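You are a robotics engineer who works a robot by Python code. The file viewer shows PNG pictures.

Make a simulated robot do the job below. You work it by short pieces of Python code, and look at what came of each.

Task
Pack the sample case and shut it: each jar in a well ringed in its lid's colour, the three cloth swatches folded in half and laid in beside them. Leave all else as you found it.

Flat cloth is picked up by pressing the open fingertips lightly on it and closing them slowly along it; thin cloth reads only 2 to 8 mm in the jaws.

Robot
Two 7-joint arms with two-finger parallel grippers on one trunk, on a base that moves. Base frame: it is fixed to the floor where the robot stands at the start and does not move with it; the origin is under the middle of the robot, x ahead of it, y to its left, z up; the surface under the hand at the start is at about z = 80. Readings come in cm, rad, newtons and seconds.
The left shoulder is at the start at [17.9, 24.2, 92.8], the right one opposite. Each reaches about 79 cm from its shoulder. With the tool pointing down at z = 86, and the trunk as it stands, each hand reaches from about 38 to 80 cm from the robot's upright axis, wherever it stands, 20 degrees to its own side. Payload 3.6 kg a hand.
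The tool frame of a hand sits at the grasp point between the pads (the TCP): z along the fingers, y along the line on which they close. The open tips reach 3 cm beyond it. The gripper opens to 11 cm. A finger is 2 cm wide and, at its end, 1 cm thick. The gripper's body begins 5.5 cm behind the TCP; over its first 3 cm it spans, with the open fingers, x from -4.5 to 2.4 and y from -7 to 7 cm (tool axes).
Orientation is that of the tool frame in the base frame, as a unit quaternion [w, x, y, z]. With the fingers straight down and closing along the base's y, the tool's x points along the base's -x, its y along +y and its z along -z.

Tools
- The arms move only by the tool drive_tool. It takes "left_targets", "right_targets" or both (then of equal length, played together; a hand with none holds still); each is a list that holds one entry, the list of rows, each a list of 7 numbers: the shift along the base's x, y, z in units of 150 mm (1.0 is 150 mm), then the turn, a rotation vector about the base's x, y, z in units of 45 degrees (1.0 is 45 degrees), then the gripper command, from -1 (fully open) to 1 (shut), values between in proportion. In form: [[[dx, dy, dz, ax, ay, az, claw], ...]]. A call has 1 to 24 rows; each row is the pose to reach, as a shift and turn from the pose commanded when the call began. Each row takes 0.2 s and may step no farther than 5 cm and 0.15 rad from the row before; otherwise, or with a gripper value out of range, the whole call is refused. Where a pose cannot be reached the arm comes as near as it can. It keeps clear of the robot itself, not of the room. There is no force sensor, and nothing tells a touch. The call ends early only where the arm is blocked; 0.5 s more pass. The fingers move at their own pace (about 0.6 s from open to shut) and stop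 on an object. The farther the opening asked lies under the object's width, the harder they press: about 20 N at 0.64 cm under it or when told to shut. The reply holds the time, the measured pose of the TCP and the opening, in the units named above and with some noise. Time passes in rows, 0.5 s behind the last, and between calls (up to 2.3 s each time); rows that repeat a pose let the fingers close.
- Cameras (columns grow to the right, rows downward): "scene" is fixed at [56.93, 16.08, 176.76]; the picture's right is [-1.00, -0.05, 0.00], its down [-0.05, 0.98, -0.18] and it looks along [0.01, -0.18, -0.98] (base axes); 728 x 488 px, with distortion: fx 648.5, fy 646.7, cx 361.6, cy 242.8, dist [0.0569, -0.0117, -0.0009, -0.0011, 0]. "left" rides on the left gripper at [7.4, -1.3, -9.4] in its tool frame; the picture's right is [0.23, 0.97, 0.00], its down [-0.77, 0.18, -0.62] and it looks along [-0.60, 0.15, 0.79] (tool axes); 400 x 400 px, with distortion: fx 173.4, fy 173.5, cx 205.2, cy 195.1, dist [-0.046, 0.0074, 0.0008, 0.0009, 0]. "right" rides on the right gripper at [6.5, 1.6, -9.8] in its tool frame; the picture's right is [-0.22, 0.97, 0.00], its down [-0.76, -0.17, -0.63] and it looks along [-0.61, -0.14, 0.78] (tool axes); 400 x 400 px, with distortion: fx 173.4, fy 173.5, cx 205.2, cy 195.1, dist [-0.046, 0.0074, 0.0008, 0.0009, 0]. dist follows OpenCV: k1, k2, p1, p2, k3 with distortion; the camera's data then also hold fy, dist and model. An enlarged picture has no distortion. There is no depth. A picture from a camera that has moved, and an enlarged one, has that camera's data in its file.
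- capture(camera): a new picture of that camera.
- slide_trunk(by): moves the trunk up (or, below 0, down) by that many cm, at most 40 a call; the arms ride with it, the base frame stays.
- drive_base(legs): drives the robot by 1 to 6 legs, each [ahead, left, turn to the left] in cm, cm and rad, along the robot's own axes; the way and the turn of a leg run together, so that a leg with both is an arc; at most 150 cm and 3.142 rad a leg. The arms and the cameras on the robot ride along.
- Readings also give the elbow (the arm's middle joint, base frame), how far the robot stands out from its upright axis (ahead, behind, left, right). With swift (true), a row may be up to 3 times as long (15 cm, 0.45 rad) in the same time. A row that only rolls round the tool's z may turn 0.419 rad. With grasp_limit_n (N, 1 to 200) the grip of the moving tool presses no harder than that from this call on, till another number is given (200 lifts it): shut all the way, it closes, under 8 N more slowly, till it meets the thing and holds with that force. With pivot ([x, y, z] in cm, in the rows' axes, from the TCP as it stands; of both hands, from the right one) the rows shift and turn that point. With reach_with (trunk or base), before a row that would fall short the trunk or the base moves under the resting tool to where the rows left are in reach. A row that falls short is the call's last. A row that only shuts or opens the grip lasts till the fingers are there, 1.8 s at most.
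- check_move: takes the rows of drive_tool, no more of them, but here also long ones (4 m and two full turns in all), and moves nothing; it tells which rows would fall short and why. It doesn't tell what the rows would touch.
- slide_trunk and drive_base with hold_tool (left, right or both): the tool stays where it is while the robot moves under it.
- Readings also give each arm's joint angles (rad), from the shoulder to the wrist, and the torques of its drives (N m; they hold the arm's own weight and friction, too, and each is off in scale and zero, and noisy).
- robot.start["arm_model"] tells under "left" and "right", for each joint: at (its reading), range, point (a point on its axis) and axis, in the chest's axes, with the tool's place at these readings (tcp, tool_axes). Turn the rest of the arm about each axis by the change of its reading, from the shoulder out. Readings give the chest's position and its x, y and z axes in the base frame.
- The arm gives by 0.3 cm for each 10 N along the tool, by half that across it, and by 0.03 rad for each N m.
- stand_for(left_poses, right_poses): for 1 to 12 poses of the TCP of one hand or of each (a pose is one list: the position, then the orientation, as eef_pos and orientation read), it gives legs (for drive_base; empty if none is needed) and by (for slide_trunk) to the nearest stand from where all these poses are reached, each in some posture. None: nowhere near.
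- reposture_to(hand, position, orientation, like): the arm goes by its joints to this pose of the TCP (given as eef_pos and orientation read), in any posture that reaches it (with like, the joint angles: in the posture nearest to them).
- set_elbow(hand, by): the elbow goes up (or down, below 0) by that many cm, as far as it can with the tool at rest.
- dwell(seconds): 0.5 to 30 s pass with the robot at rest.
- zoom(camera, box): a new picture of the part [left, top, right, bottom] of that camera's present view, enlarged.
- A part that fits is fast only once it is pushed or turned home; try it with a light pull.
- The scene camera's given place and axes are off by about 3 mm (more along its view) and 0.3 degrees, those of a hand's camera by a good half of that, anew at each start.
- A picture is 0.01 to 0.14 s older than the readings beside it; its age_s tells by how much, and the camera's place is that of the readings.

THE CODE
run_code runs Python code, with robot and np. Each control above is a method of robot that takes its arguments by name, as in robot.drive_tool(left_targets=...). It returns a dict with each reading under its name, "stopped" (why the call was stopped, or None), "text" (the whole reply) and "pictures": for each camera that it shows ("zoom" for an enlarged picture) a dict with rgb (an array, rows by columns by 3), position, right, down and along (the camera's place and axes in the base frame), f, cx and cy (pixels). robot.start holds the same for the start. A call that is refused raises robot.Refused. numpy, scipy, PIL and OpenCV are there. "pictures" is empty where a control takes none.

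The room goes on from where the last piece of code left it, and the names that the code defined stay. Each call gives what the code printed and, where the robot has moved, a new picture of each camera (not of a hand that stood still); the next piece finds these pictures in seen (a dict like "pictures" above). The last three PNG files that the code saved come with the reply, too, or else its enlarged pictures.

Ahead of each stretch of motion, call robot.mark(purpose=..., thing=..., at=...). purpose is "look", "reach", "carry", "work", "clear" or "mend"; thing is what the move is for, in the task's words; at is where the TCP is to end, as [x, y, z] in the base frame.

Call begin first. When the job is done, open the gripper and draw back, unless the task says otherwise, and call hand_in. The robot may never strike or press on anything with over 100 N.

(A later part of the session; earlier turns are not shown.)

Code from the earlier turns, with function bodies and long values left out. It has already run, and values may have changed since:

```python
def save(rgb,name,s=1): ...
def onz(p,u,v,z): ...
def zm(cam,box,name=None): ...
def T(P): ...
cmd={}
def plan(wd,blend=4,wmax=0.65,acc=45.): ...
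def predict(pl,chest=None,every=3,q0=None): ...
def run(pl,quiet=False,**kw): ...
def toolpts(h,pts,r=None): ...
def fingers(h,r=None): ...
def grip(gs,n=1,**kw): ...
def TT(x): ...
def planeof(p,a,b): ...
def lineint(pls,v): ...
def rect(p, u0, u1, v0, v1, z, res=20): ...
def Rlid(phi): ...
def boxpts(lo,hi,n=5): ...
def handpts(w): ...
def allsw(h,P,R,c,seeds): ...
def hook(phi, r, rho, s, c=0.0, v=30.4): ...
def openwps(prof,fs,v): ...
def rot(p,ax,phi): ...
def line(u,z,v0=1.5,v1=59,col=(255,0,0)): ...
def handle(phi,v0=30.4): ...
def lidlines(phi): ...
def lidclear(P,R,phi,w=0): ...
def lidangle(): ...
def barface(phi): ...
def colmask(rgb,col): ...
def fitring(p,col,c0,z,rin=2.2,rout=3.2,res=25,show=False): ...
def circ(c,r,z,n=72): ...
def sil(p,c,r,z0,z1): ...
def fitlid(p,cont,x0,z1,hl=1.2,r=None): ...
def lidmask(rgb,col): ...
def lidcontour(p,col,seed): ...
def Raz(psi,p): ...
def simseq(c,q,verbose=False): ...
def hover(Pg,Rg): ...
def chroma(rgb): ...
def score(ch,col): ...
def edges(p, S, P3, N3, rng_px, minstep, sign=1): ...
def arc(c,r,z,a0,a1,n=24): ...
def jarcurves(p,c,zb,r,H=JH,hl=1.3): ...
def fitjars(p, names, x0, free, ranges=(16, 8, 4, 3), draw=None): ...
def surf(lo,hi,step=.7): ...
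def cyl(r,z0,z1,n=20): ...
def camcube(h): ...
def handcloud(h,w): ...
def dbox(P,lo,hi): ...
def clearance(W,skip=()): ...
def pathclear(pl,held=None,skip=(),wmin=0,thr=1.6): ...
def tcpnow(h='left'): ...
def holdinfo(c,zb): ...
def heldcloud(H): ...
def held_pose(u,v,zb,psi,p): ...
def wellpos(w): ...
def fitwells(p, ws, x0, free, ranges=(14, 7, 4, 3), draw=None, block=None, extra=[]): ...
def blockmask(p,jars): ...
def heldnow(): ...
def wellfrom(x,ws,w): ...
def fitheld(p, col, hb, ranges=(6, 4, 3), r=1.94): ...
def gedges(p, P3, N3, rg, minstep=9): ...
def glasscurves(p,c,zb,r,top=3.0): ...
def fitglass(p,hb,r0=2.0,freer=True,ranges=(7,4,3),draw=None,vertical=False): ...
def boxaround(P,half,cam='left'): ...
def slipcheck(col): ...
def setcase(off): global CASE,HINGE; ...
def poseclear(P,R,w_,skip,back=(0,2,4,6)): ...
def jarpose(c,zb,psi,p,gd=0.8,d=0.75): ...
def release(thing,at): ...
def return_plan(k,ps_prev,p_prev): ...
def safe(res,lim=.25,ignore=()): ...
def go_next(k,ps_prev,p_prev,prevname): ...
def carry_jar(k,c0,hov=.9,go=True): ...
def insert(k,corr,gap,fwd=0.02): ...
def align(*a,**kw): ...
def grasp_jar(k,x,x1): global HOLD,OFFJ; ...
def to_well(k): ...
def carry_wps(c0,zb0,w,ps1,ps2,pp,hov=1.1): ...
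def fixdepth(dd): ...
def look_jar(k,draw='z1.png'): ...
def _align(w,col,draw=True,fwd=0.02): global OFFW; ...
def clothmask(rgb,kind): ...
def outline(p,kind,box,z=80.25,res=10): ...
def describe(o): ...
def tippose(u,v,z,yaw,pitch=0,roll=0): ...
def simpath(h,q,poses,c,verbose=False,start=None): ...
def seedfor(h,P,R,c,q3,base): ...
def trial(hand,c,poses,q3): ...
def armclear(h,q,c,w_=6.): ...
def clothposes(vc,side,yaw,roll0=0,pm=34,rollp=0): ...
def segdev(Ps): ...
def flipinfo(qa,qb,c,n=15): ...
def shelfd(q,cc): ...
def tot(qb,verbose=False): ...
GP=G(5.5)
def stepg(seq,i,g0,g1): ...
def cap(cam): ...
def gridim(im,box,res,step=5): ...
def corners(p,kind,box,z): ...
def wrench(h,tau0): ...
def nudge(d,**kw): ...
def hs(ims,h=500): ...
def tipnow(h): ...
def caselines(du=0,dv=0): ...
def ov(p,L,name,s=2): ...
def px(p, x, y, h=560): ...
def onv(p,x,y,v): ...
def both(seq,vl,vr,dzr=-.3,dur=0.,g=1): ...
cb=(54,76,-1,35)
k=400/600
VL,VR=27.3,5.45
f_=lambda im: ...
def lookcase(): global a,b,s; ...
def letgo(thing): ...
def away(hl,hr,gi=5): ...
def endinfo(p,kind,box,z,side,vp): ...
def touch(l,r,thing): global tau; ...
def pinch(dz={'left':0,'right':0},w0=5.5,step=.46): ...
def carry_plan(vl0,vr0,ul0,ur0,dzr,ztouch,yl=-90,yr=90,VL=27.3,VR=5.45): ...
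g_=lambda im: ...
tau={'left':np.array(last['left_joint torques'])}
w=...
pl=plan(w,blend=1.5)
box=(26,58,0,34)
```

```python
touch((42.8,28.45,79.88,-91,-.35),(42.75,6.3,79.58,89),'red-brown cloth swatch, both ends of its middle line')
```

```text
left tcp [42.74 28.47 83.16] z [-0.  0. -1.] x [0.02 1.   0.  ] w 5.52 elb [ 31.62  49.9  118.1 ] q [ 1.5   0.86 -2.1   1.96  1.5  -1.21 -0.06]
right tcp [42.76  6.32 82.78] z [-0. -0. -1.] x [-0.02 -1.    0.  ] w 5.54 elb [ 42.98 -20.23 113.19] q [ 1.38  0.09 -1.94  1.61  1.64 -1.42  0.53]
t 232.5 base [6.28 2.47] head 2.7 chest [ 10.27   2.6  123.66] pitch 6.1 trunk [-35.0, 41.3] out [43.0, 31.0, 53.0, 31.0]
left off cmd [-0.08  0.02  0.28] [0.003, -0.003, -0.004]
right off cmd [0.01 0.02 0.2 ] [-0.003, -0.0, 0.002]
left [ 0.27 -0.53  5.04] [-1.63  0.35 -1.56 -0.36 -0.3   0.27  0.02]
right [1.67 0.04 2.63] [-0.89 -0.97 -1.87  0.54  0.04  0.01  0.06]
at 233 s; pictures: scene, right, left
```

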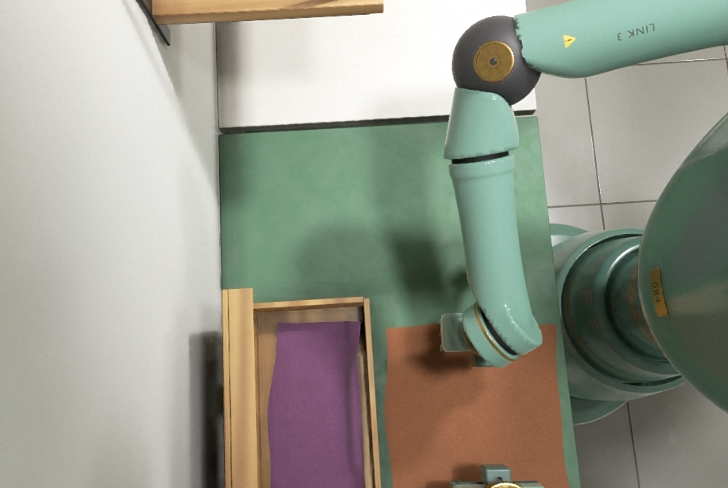

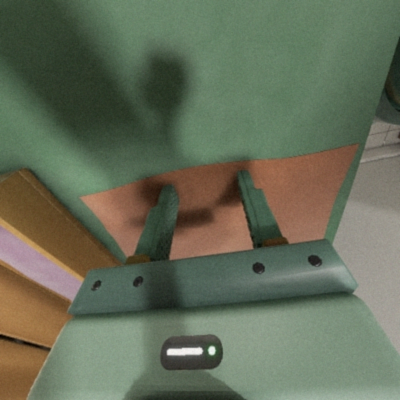

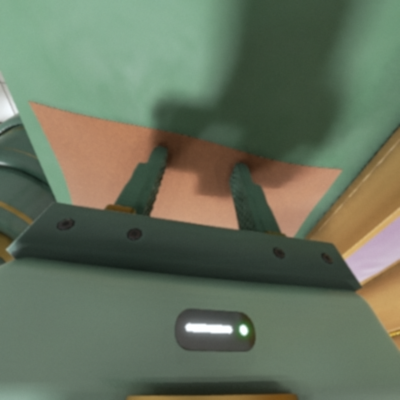

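```python
robot.mark(purpose='work',thing='red-brown cloth swatch: pinch up its middle line to fold it',at=[float(x) for x in cmd['right'][0]])
r=pinch({'left':0,'right':-.07})
a=zm('left',(140,100,260,220));b=zm('right',(145,130,265,250));s=zm('scene',(390,300,570,488))
save(hs([f_(a['rgb']),f_(b['rgb']),s['rgb']],450),'u.png')
def halves(kind,v0,v1):
    for h,side,z in (('left',1,79.85),('right',-1,80.)):
        p=cap(h);t=tipnow(h);o=outline(p,kind,(45,56.3,v0,v1),z,20);f=o[np.argmax(o@(1,side*1.5))];o=outline(p,kind,(26,40,v0,v1),z,20);n=o[np.argmax(o@(-1,side*1.5))]
        print(h,'far',f,'near',n,'free: far %.2f near %.2f'%(f[0]-t[0],t[0]-n[0]))
halves('red',0,34)
```

```text
left tcp [42.75 28.4  83.16] z [-0.01 -0.   -1.  ] x [ 0.02  1.   -0.  ] w 0.22 elb [ 31.72  49.9  118.1 ] q [ 1.5   0.86 -2.09  1.96  1.5  -1.21 -0.06]
right tcp [42.75  6.37 82.81] z [ 0.  0. -1.] x [-0.02 -1.   -0.  ] w 0.72 elb [ 43.07 -20.3  113.21] q [ 1.38  0.1  -1.94  1.61  1.64 -1.42  0.54]
t 237.3 base [6.28 2.47] head 2.7 chest [ 10.28   2.58 123.64] pitch 6.1 trunk [-35.0, 41.3] out [43.0, 31.0, 53.0, 31.0]
left off cmd [-0.07 -0.05  0.25] [-0.001, 0.001, 0.002]
right off cmd [-0.    0.07  0.27] [0.003, 0.0, 0.002]
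left far [53.3  30.25] near [32.45 30.9 ] free: far 10.50 near 10.35
right far [52.75  4.55] near [32.9   5.25] free: far 10.00 near 9.85
at 237 s; pictures: scene, right, left, u.png
```

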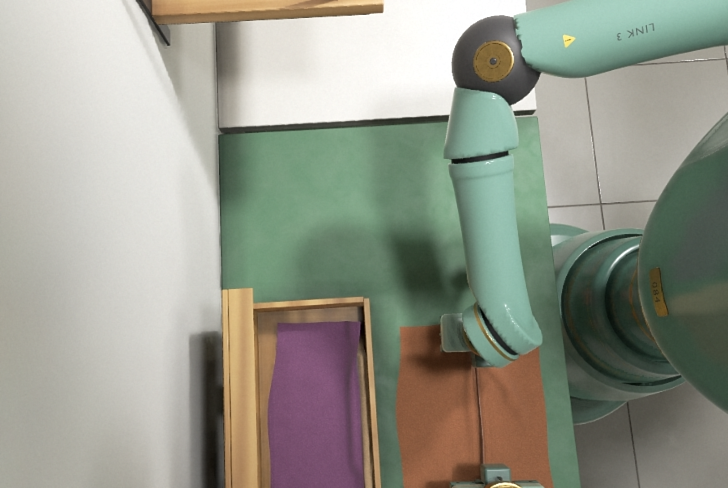

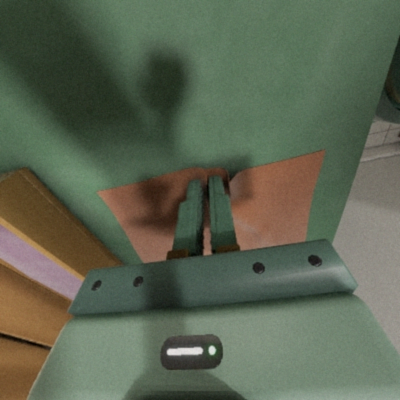

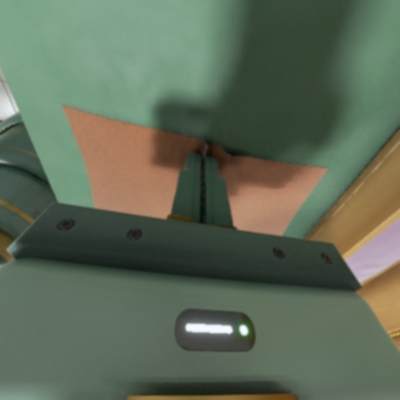

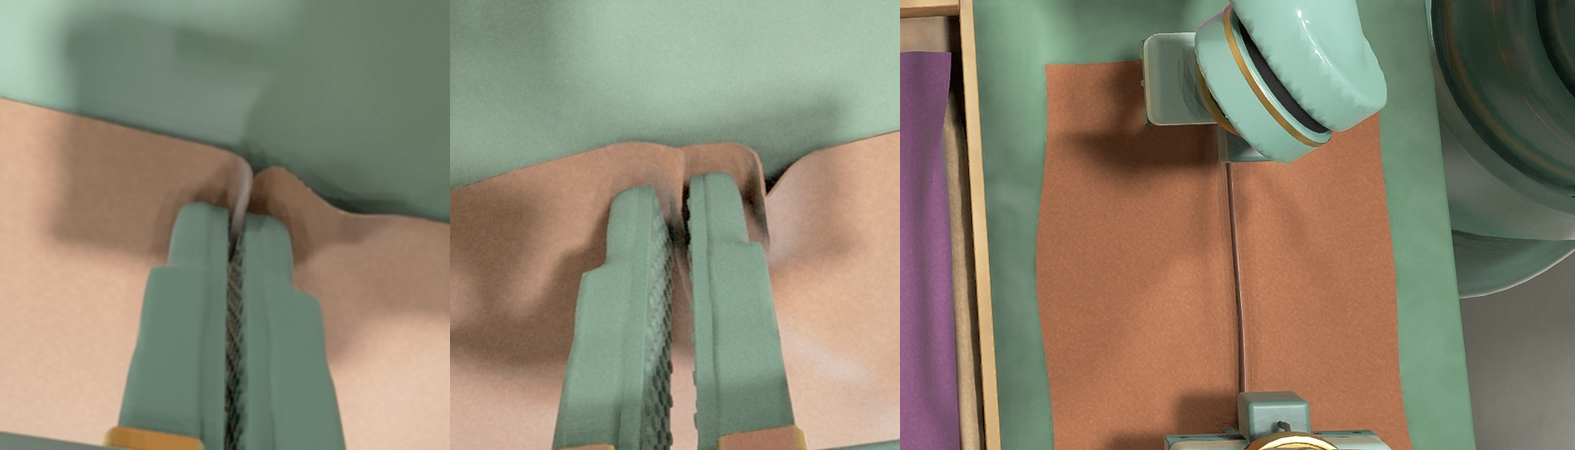

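```python
b=zm('right',(170,150,250,230));s=zm('scene',(440,330,530,420))
save(hs([f_(b['rgb']),s['rgb']],650),'u.png')
r=robot.capture(camera='right');print(r.get('right_gripper_width'))
```

```text
None
at 237 s; pictures: u.png
```

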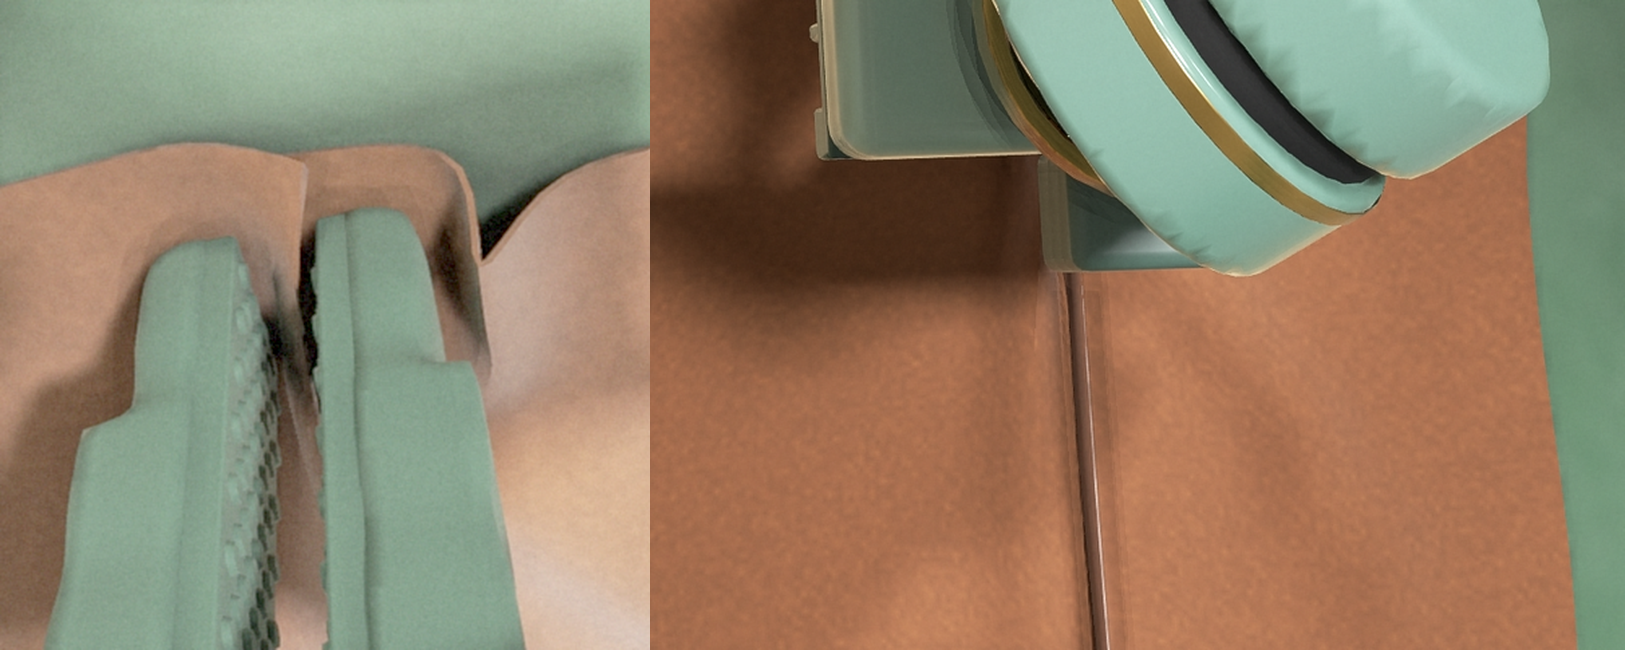

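```python
pl=plan({'left':[(*tippose(42.8,28.35,83,-91),1,3)],'right':[(*tippose(42.75,6.4,82.7,89),1,3)]})
robot.mark(purpose='carry',thing='red-brown cloth swatch, folded, into the case',at=[float(x) for x in tippose(61.5,VR,84,90,20)[0]])
run(pl)
a=zm('left',(140,100,260,220));b=zm('right',(145,125,265,245));s=zm('scene',(390,300,570,488))
save(hs([f_(a['rgb']),f_(b['rgb']),s['rgb']],450),'u.png')
```

```text
left tcp [42.79 28.44 85.97] z [ 0. -0. -1.] x [ 0.02  1.   -0.  ] w 0.22 elb [ 31.3   50.55 119.91] q [ 1.58  0.89 -2.11  2.04  1.55 -1.25 -0.03]
right tcp [42.72  6.45 85.8 ] z [-0.  0. -1.] x [-0.02 -1.   -0.  ] w 0.43 elb [ 43.75 -20.6  115.2 ] q [ 1.44  0.11 -1.92  1.68  1.71 -1.46  0.57]
t 239.2 base [6.28 2.47] head 2.7 chest [ 10.34   2.63 123.57] pitch 6.2 trunk [-35.0, 41.3] out [44.0, 31.0, 54.0, 31.0]
left off cmd [-0.01  0.09 -0.03] [-0.001, -0.004, 0.001]
right off cmd [-0.03  0.05  0.1 ] [-0.0, 0.003, 0.001]
at 239 s; pictures: scene, right, left, u.png
```

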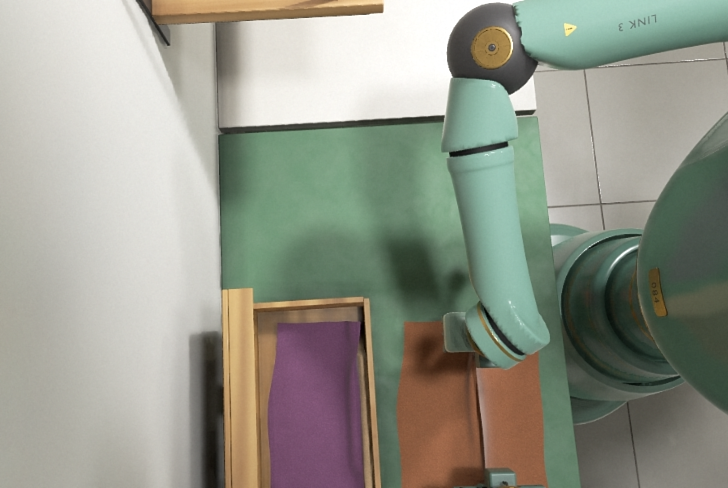

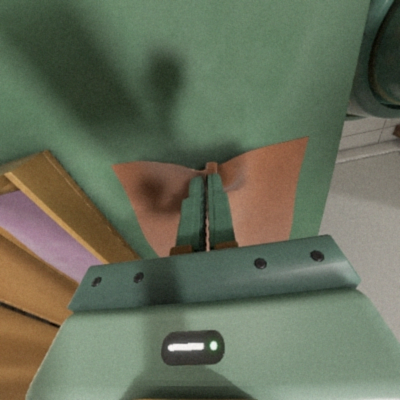

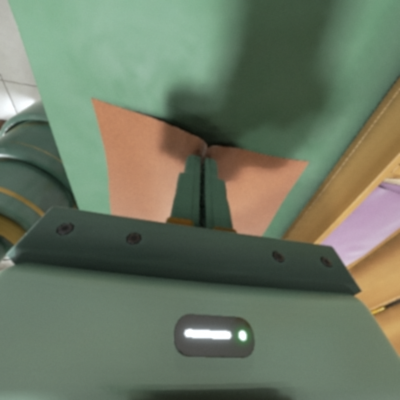

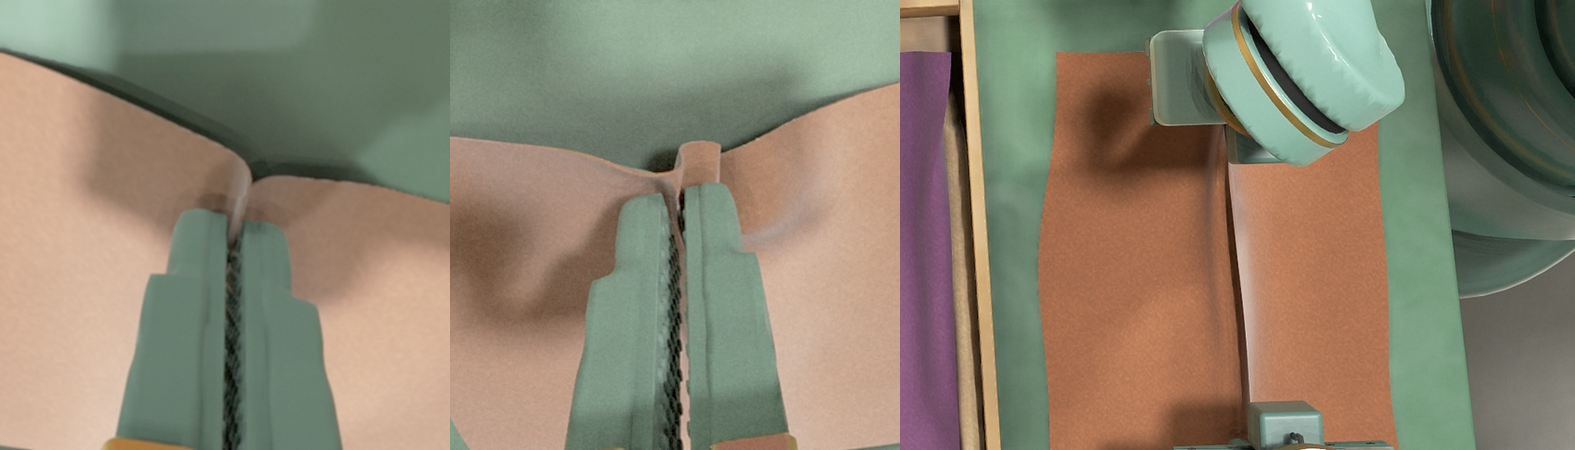

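```python
w={}
for h,v0,u0,v1,yaw,dz,du in (('left',28.35,42.8,VL,-90,0,0),('right',6.4,42.75,VR,90,-.3,.1)):
    w[h]=[(*tippose(u0+.6,v0-.1,92+dz,yaw,2),1,9),(*tippose(48+du,(v0+v1)/2,97.5+dz,yaw,12),1,14),(*tippose(56+du,v1,98+dz,yaw,26),1,14),(*tippose(65.5+du,v1,97.3+dz,yaw,41),1,13),(*tippose(70.8+du,v1,93.3+dz,yaw,46),1,7)]
pl=plan(w,blend=3);predict(pl);res=pathclear(pl,thr=3);safe(res,1.2)
run(pl)
a=zm('left',(110,60,270,220));b=zm('right',(160,80,310,230));s=zm('scene',(220,290,400,488))
save(hs([f_(a['rgb']),f_(b['rgb'])],600),'u.png');save(gridim(rect(s,*cb,81.3,22),cb,22),'v.png')
```

```text
left 20 rows; elbow vmax 52.0, min margin 0.32, max err 0.02 end q [ 1.58  0.69 -1.9   1.59  0.86 -0.94  0.06] elb [ 35.77  45.84 119.79]
right 20 rows; elbow vmax -19.3, min margin 0.47, max err 0.02 end q [ 1.57  0.07 -1.93  1.27  1.05 -1.3   0.45] elb [ 44.38 -19.27 118.94]
near: l.body-lid 1.7@19, r.body-lid 1.8@19, r.fin-lid 2.1@19, l.fin-lid 2.2@19, r.fin-table 2.9@0
left tcp [68.63 27.28 95.29] z [ 0.72 -0.   -0.69] x [ 0.  1. -0.] w 0.22 elb [ 35.74  45.94 119.7 ] q [ 1.56  0.69 -1.89  1.59  0.85 -0.94  0.06]
right tcp [68.78  5.43 95.14] z [ 0.72  0.   -0.7 ] x [ 0. -1.  0.] w 0.19 elb [ 44.38 -19.37 118.98] q [ 1.57  0.07 -1.92  1.27  1.05 -1.29  0.44]
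t 243.6 base [6.28 2.47] head 2.7 chest [ 10.39   2.62 123.71] pitch 6.1 trunk [-35.0, 41.3] out [66.0, 31.0, 49.0, 31.0]
left off cmd [-0.01 -0.02 -0.09] [-0.002, -0.0, -0.001]
right off cmd [ 0.04 -0.02  0.06] [-0.001, 0.002, 0.003]
at 244 s; pictures: scene, right, left, u.png, v.png
```

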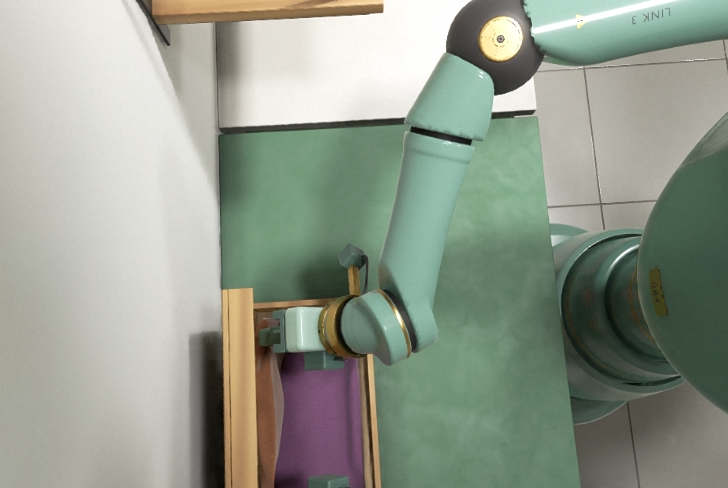

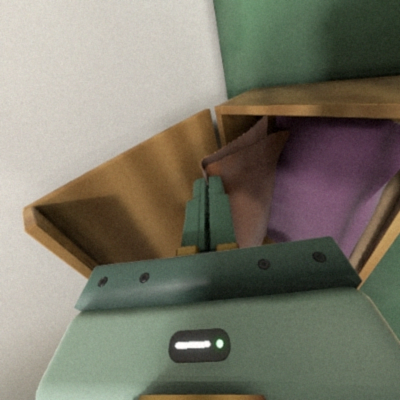

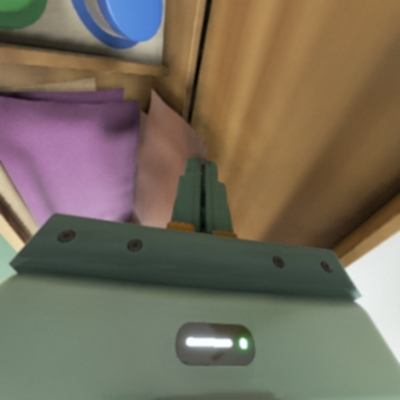

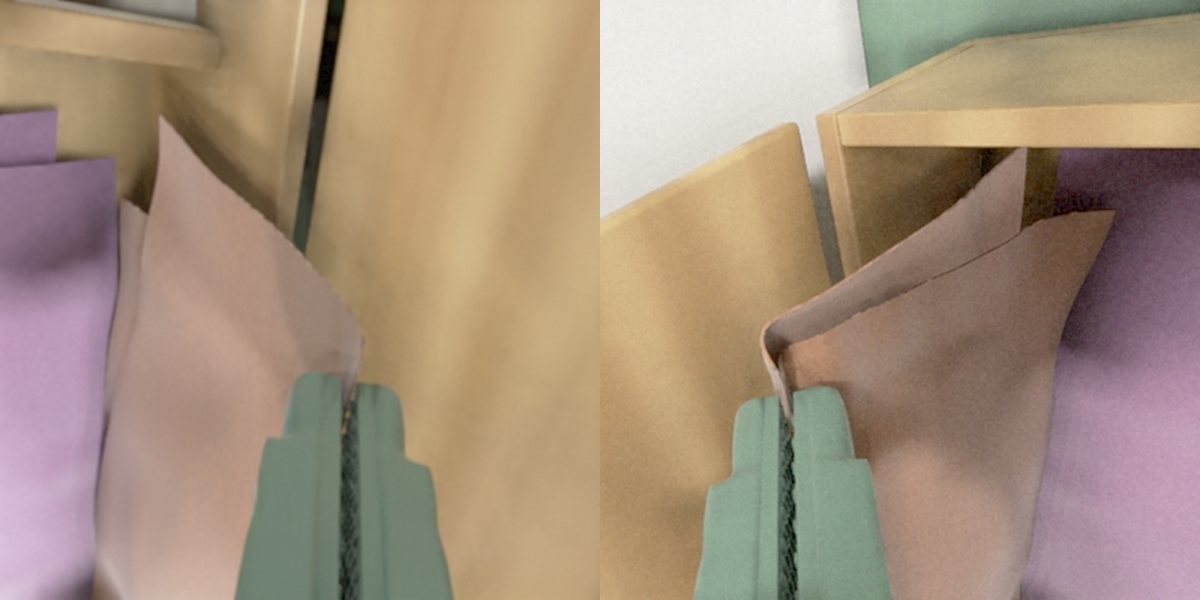

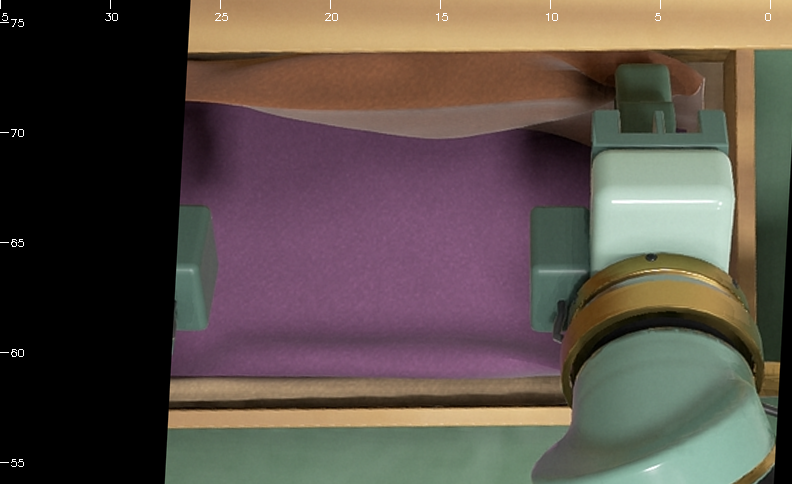

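```python
for nm,p,(x,y) in (('R front',b,(515,210)),('R front knee',b,(440,222)),('R back',b,(427,147)),('L front',a,(162,115)),('L back',a,(122,198))):
    print(nm,[T(onz(p,x*k,y*k,z)).round(1).tolist() for z in (81,82,83,84)])
for pit in (46,52,56):
    for (u,z) in ((70.8,94.3),(70.5,95),(71,93.5)):
        o=[]
        for h,v,yaw in (('left',VL,-90),('right',VR,90)):
            P,R=tippose(u,v,z,yaw,pit);parts=handcloud(h,.3);o.append(min((round(float(d),1),k_,ob) for k_,pp in parts.items() for ob,d in clearance(P+pp@R.T).items()))
        print(pit,u,z,o)
a2=zm('left',(125,75,205,155));b2=zm('right',(230,100,310,180))
save(hs([g_(a2['rgb']),g_(b2['rgb'])],600),'u.png')
```

```text
R front [[69.2, 4.9, 81.0], [68.7, 4.5, 82.0], [68.3, 4.1, 83.0], [67.8, 3.7, 84.0]]
R front knee [[71.5, 5.5, 81.0], [71.0, 5.0, 82.0], [70.4, 4.6, 83.0], [69.9, 4.2, 84.0]]
R back [[72.0, 3.2, 81.0], [71.4, 2.8, 82.0], [70.8, 2.5, 83.0], [70.2, 2.2, 84.0]]
L front [[73.9, 30.6, 81.0], [73.3, 30.8, 82.0], [72.6, 31.0, 83.0], [72.0, 31.2, 84.0]]
L back [[72.5, 28.1, 81.0], [71.9, 28.4, 82.0], [71.4, 28.7, 83.0], [70.8, 29.1, 84.0]]
46 70.8 94.3 [(1.5, 'body', 'lid'), (1.5, 'body', 'lid')]
46 70.5 95 [(1.8, 'body', 'lid'), (1.8, 'body', 'lid')]
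46 71 93.5 [(1.5, 'body', 'lid'), (1.5, 'body', 'lid')]
52 70.8 94.3 [(2.1, 'fin', 'lid'), (2.1, 'fin', 'lid')]
52 70.5 95 [(2.3, 'fin', 'lid'), (2.3, 'fin', 'lid')]
52 71 93.5 [(1.9, 'fin', 'lid'), (1.9, 'fin', 'lid')]
56 70.8 94.3 [(2.1, 'fin', 'lid'), (2.1, 'fin', 'lid')]
56 70.5 95 [(2.4, 'fin', 'lid'), (2.4, 'fin', 'lid')]
56 71 93.5 [(2.0, 'fin', 'lid'), (2.0, 'fin', 'lid')]
at 244 s; pictures: u.png
```

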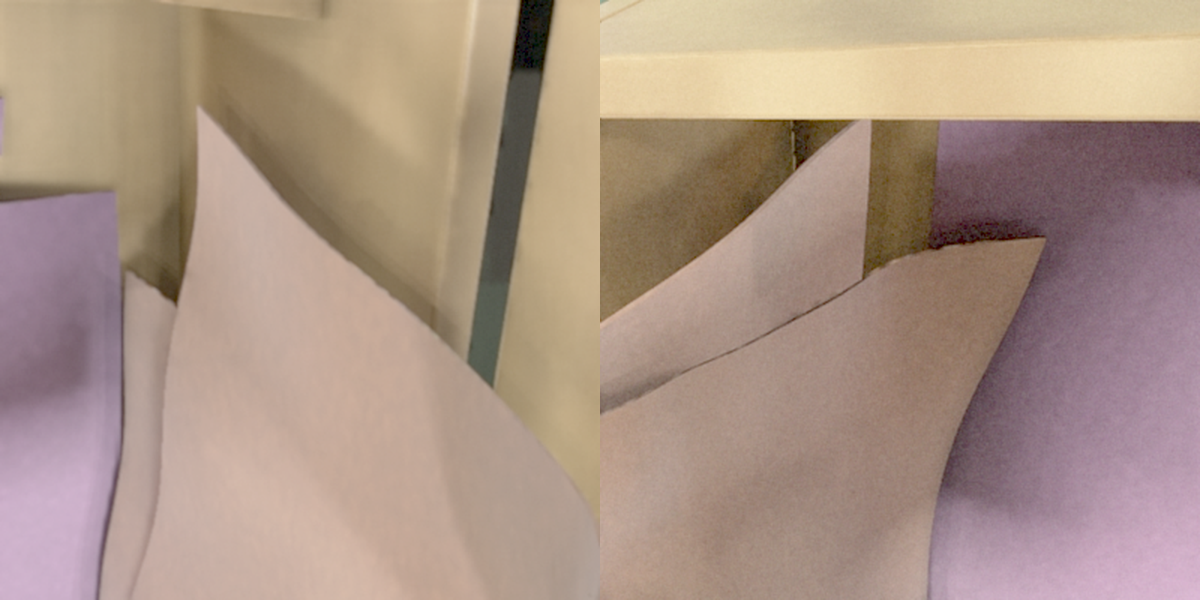

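```python
pl=plan({'left':[(*tippose(70.9,VL+.3,93.9,-90,49),1,3)],'right':[(*tippose(71.0,VR+.3,94.3,90,49),1,3)]})
res=pathclear(pl,thr=3);safe(res,1.2)
robot.mark(purpose='mend',thing='red-brown cloth swatch: free the dragging corner',at=[float(x) for x in pl['right'][-1][0]])
run(pl)
a=zm('left',(110,60,270,220));b=zm('right',(160,80,310,230));s=zm('scene',(220,290,400,488))
save(hs([f_(a['rgb']),f_(b['rgb'])],600),'u.png');save(gridim(rect(s,*cb,81.8,22),cb,22),'v.png')
```

```text
near: r.body-lid 1.7@1, l.body-lid 1.7@0, r.fin-lid 1.9@2, l.fin-lid 2.1@2
left tcp [68.63 27.64 95.8 ] z [ 0.75  0.   -0.66] x [0. 1. 0.] w 0.22 elb [ 35.17  46.4  119.39] q [ 1.55  0.72 -1.87  1.61  0.77 -0.95  0.1 ]
right tcp [68.72  5.74 96.33] z [ 0.75  0.01 -0.66] x [ 0. -1. -0.] w 0.19 elb [ 44.48 -19.48 119.4 ] q [ 1.58  0.07 -1.92  1.31  1.   -1.33  0.5 ]
t 245.1 base [6.28 2.47] head 2.7 chest [ 10.38   2.61 123.71] pitch 6.1 trunk [-35.0, 41.3] out [66.0, 31.0, 50.0, 31.0]
left off cmd [-0.01  0.04 -0.07] [0.001, 0.003, -0.001]
right off cmd [-0.02 -0.01  0.06] [0.003, 0.001, 0.005]
at 245 s; pictures: scene, right, left, u.png, v.png
```

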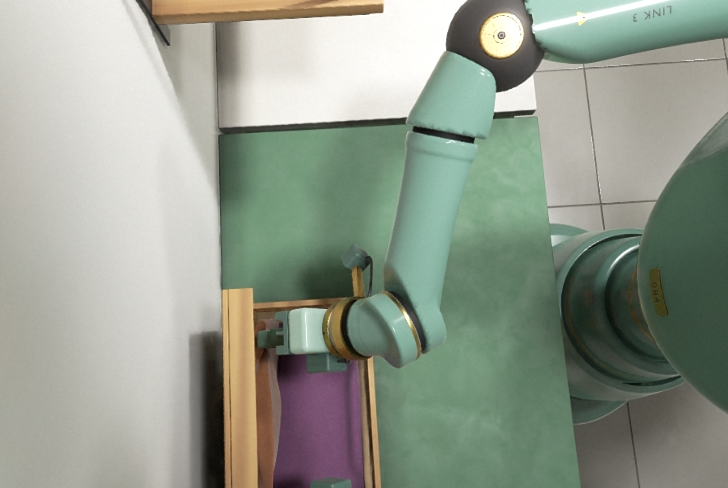

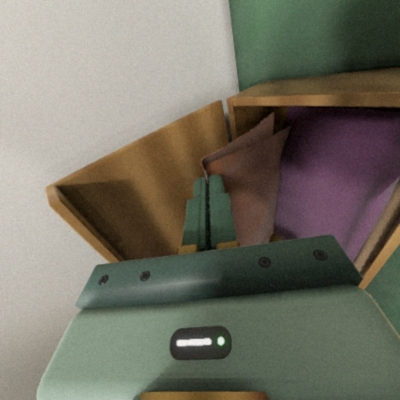

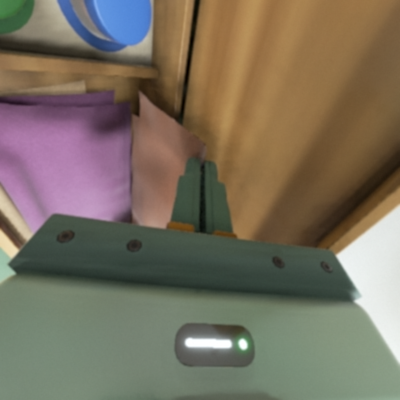

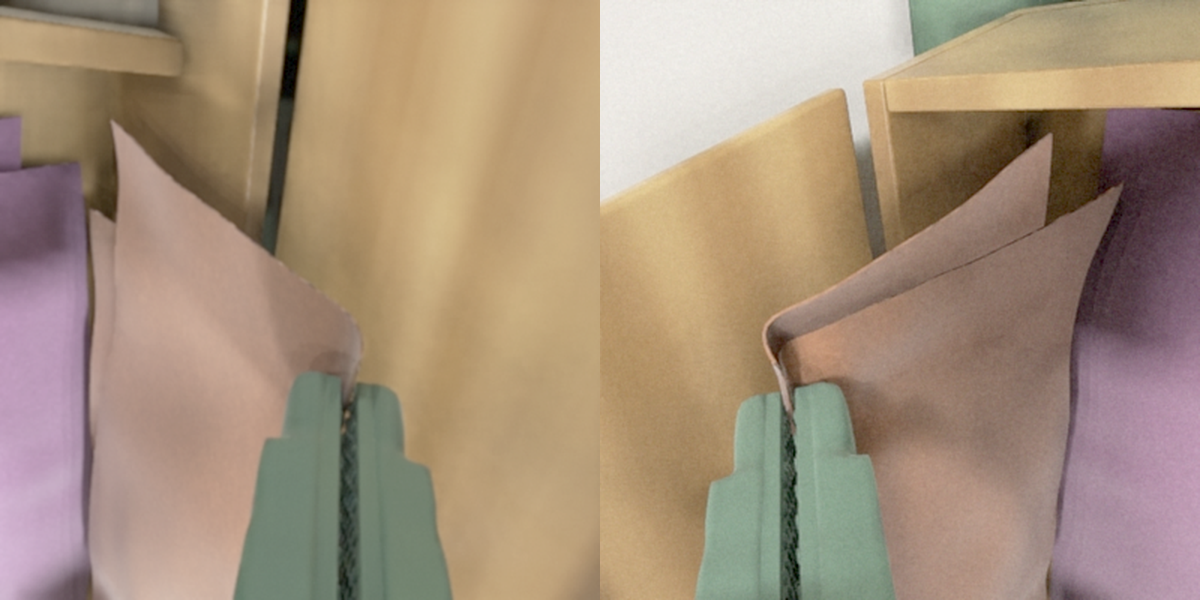

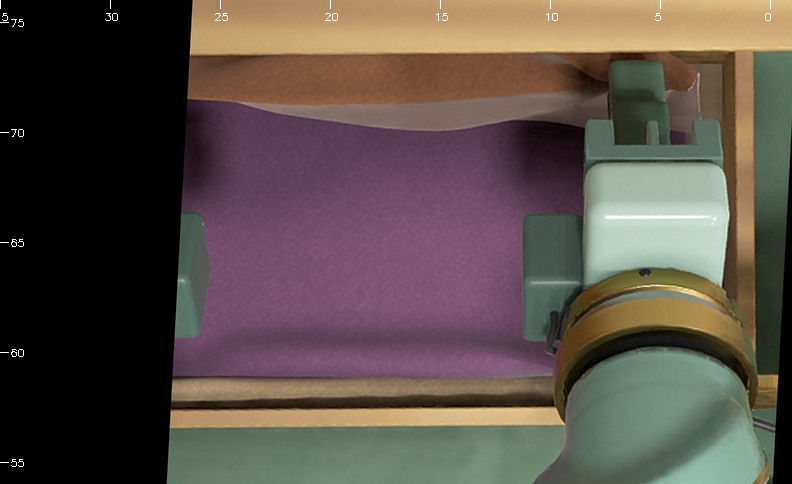

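```python
vl,vr=VL+.3,VR+.3
w={'left':[(*tippose(u,vl,z,-90,p),1,sp) for u,z,p,sp in [(70.6,92.3,47,5),(67.6,89.8,41,6),(64.5,87.0,31,6),(61.6,84.7,19,4)]],
   'right':[(*tippose(u,vr,z,90,p),1,sp) for u,z,p,sp in [(70.5,93.5,47,5),(67.5,90.6,41,6),(64.5,87.4,31,6),(61.7,84.6,19,4)]]}
pl=plan(w,blend=1.5);res=pathclear(pl,thr=1.5,wmin=1.2);safe(res,.4)
robot.mark(purpose='carry',thing='red-brown cloth swatch, folded, into the case',at=[float(x) for x in pl['right'][-1][0]])
run(pl);lookcase()
```

```text
near: 
left tcp [60.64 27.61 87.46] z [ 0.33  0.   -0.95] x [-0.  1.  0.] w 0.19 elb [ 36.17  45.2  119.5 ] q [ 1.57  0.66 -2.    1.56  1.43 -1.04 -0.22]
right tcp [60.7   5.81 87.47] z [ 0.32  0.   -0.95] x [-0. -1. -0.] w 0.19 elb [ 43.83 -19.09 115.89] q [ 1.46  0.06 -1.87  1.23  1.49 -1.34  0.22]
t 248.2 base [6.28 2.47] head 2.7 chest [ 10.38   2.62 123.6 ] pitch 6.2 trunk [-35.0, 41.3] out [59.0, 31.0, 49.0, 30.0]
left off cmd [ 0.01  0.01 -0.08] [0.001, 0.0, 0.0]
right off cmd [-0.02  0.06  0.03] [0.003, 0.003, -0.001]
at 248 s; pictures: scene, right, left, u.png, v.png
```

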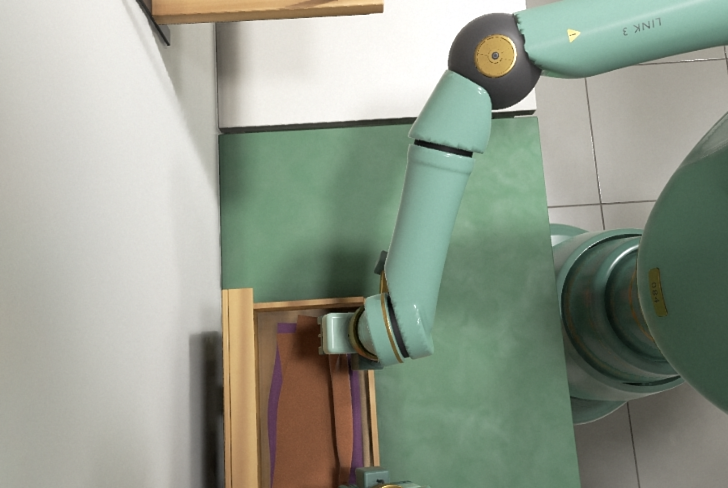

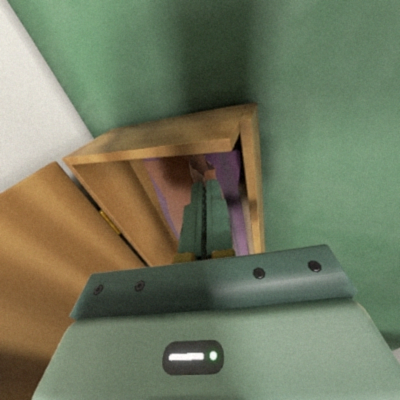

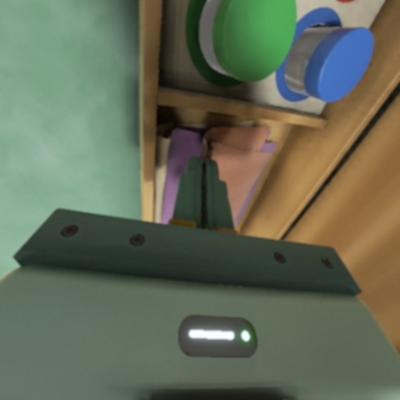

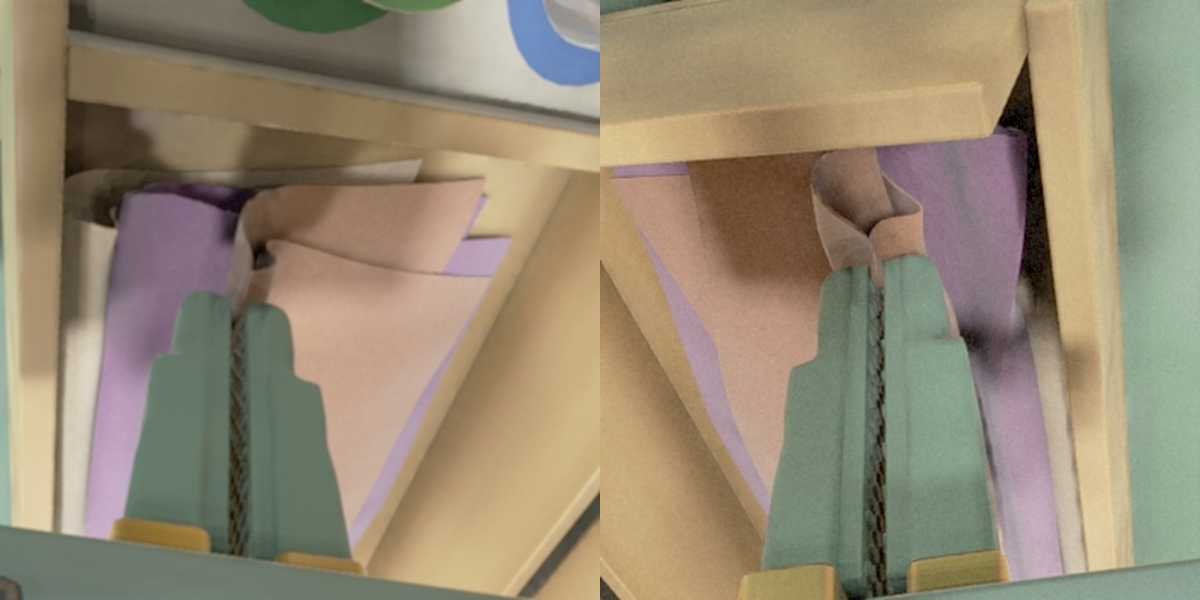

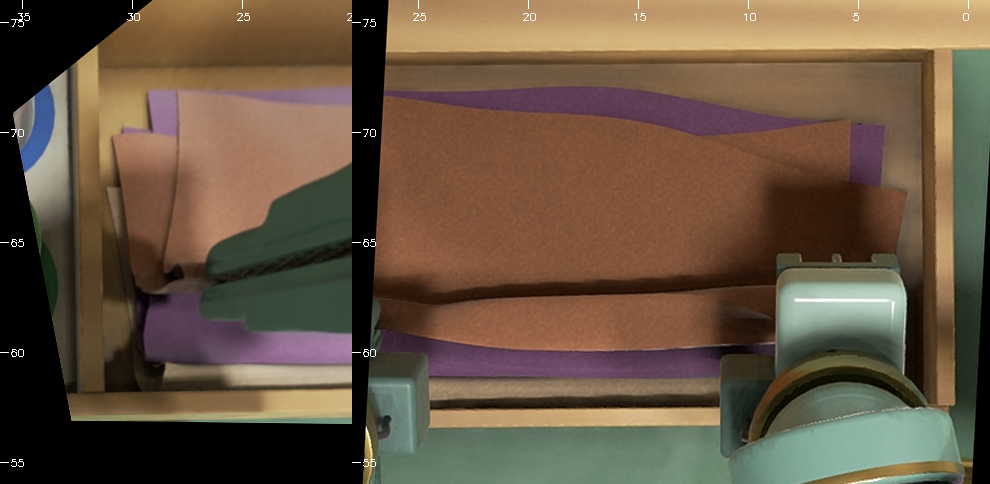

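```python
def two(L,Rr,vl,vr,blend=1.5):
    return plan({'left':[(*tippose(u,vl,z,-90,p),1,sp) for u,z,p,sp in L],'right':[(*tippose(u,vr,z,90,p),1,sp) for u,z,p,sp in Rr]},blend=blend)
pl=two([(65.5,88,33,9),(69.5,92,44,9),(70.9,93.7,49,6)],[(65.5,88.5,33,9),(69.5,92.8,44,9),(71.1,94.5,49,6)],vl,vr)
res=pathclear(pl,thr=1.6);safe(res,.6)
robot.mark(purpose='mend',thing='red-brown cloth swatch: lay it again with its corners even',at=[float(x) for x in tippose(62.4,vr,84,90,20)[0]])
run(pl,quiet=True)
pl=two([(70.4,92.4,48,4),(70.1,91.4,47,4),(69.9,90.5,47,4)],[(69.6,92.8,48,4),(70.2,91.6,48,4),(71.1,90.5,48,4)],vl,vr,.6)
res=pathclear(pl,thr=1.6);safe(res,.6)
run(pl)
def lookback():
    global a,b,s
    a=zm('left',(100,60,240,200));b=zm('right',(170,90,310,230));s=zm('scene',(220,290,400,488))
    save(hs([g_(a['rgb']),g_(b['rgb'])],600),'u.png');save(gridim(rect(s,*cb,81.8,22),cb,22),'v.png')
lookback()
```

```text
near: 
near: 
left tcp [67.71 27.64 92.46] z [ 0.73  0.   -0.68] x [-0.  1.  0.] w 0.19 elb [ 35.23  46.   117.91] q [ 1.49  0.7  -1.89  1.58  0.72 -0.93  0.14]
right tcp [68.81  5.77 92.55] z [ 0.74  0.   -0.67] x [ 0. -1. -0.] w 0.19 elb [ 43.99 -18.31 117.49] q [ 1.52  0.03 -1.98  1.22  0.96 -1.25  0.5 ]
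t 252.3 base [6.28 2.47] head 2.7 chest [ 10.36   2.63 123.72] pitch 6.1 trunk [-35.0, 41.3] out [65.0, 31.0, 49.0, 30.0]
left off cmd [ 0.    0.04 -0.09] [0.001, -0.003, 0.001]
right off cmd [-0.06  0.02  0.04] [0.004, 0.001, 0.003]
at 252 s; pictures: scene, right, left, u.png, v.png
```

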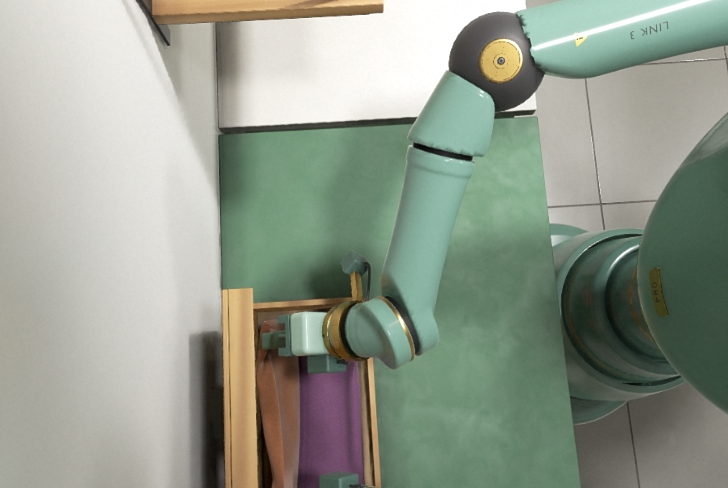

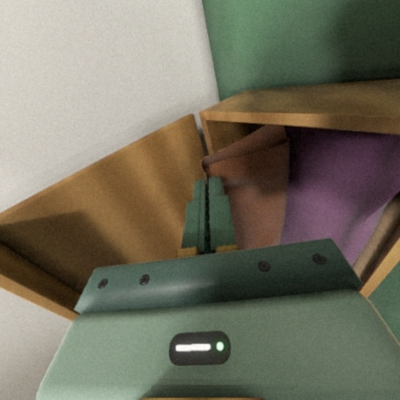

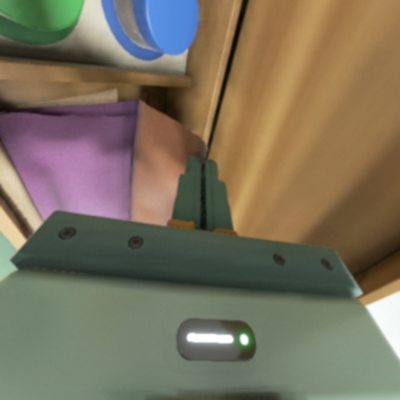

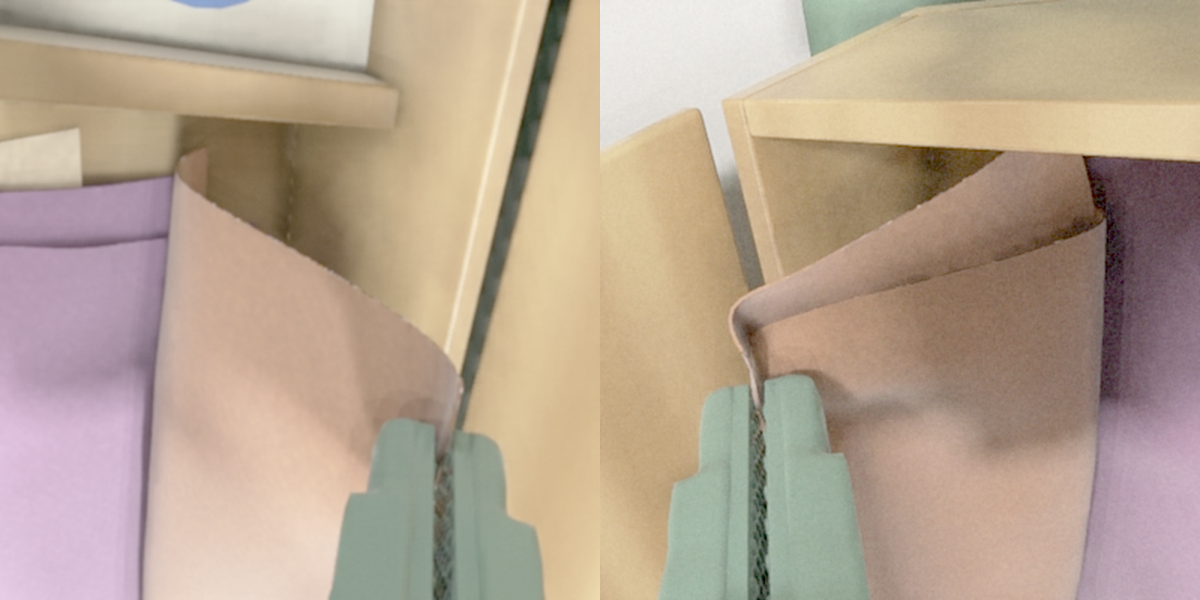

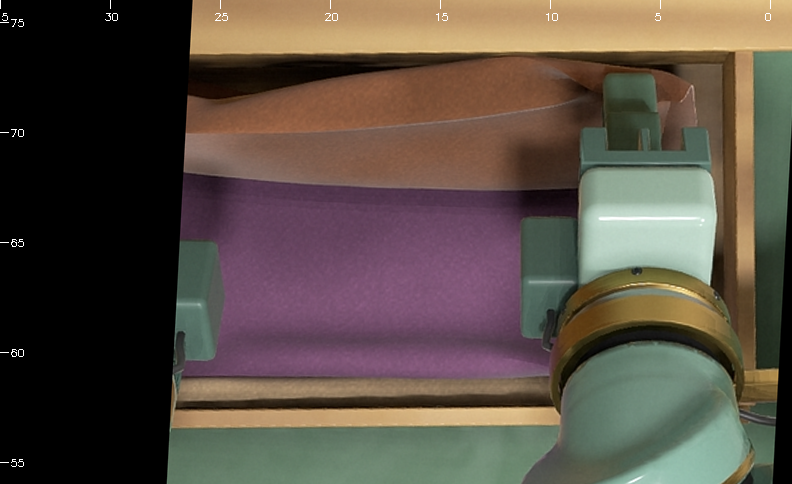

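```python
for nm,p,(x,y) in (('R top edge a',b,(485,158)),('R top edge b',b,(496,205)),('R bottom belly',b,(505,222)),('L bottom corner',a,(205,148))):
    print(nm,[T(onz(p,x*k,y*k,z)).round(1).tolist() for z in (81.3,82,83)])
a2=zm('left',(120,80,190,150));b2=zm('right',(250,105,310,165));s2=zm('scene',(245,305,325,365))
save(hs([g_(b2['rgb']),f_(s2['rgb'])],600),'u.png')
```

```text
R top edge a [[69.0, 3.5, 81.3], [68.6, 3.2, 82.0], [68.1, 2.8, 83.0]]
R top edge b [[68.6, 4.6, 81.3], [68.3, 4.3, 82.0], [67.8, 3.8, 83.0]]
R bottom belly [[68.4, 5.0, 81.3], [68.0, 4.7, 82.0], [67.6, 4.2, 83.0]]
L bottom corner [[70.6, 31.1, 81.3], [70.2, 31.3, 82.0], [69.5, 31.5, 83.0]]
at 252 s; pictures: u.png
```

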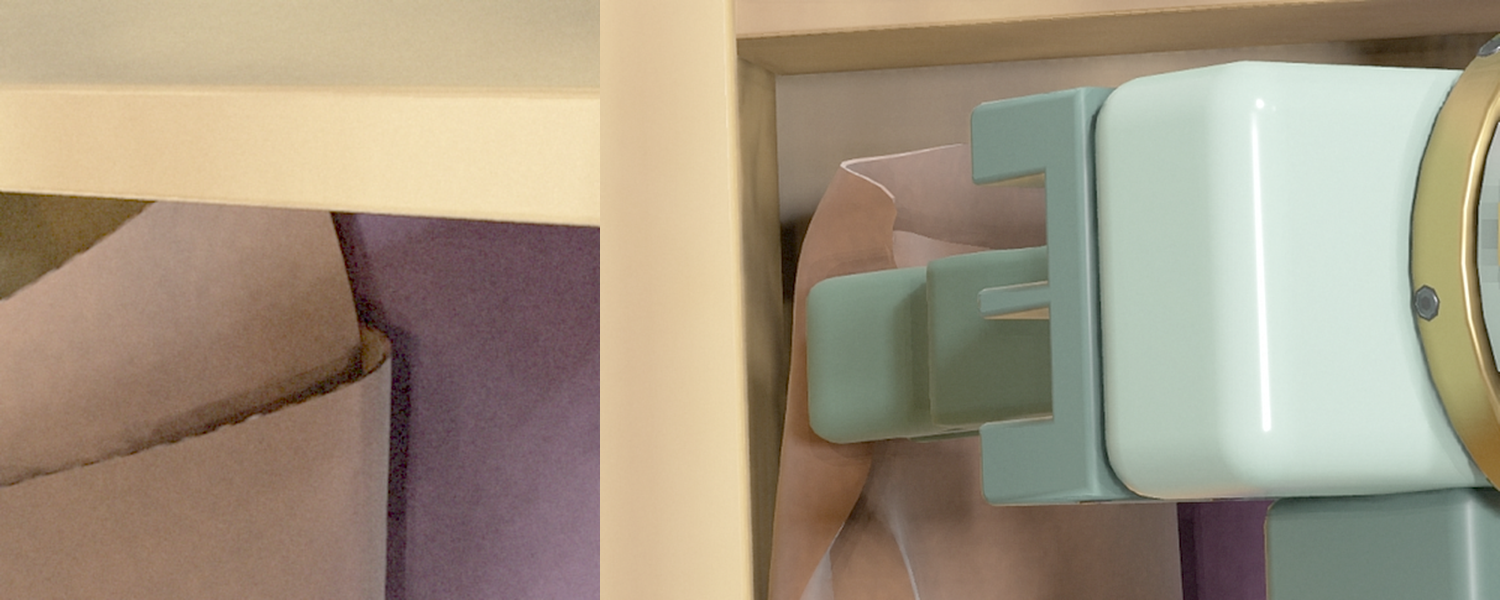

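```python
pl=two([(67.4,88.6,41,5),(64.7,86.2,32,5),(62.4,84.5,22,4)],[(68.2,88.2,42,5),(65.2,85.8,33,5),(62.6,84.2,23,4)],vl,vr)
res=pathclear(pl,thr=1.6,wmin=1.2);safe(res,.5)
robot.mark(purpose='carry',thing='red-brown cloth swatch, folded, into the case',at=[float(x) for x in pl['right'][-1][0]])
run(pl);lookcase()
```

```text
near: 
left tcp [61.21 27.56 87.21] z [ 0.38  0.   -0.93] x [0.01 1.   0.  ] w 0.19 elb [ 36.25  45.18 119.4 ] q [ 1.57  0.66 -2.03  1.56  1.33 -0.98 -0.18]
right tcp [61.42  5.7  86.97] z [ 0.39  0.   -0.92] x [-0. -1. -0.] w 0.19 elb [ 43.72 -18.89 115.92] q [ 1.47  0.05 -1.91  1.24  1.4  -1.29  0.26]
t 255.1 base [6.28 2.47] head 2.7 chest [ 10.38   2.59 123.66] pitch 6.2 trunk [-35.0, 41.3] out [59.0, 31.0, 49.0, 30.0]
left off cmd [-0.06 -0.04 -0.07] [0.004, -0.003, -0.006]
right off cmd [-0.   -0.05  0.01] [0.001, -0.001, -0.0]
at 255 s; pictures: scene, right, left, u.png, v.png
```

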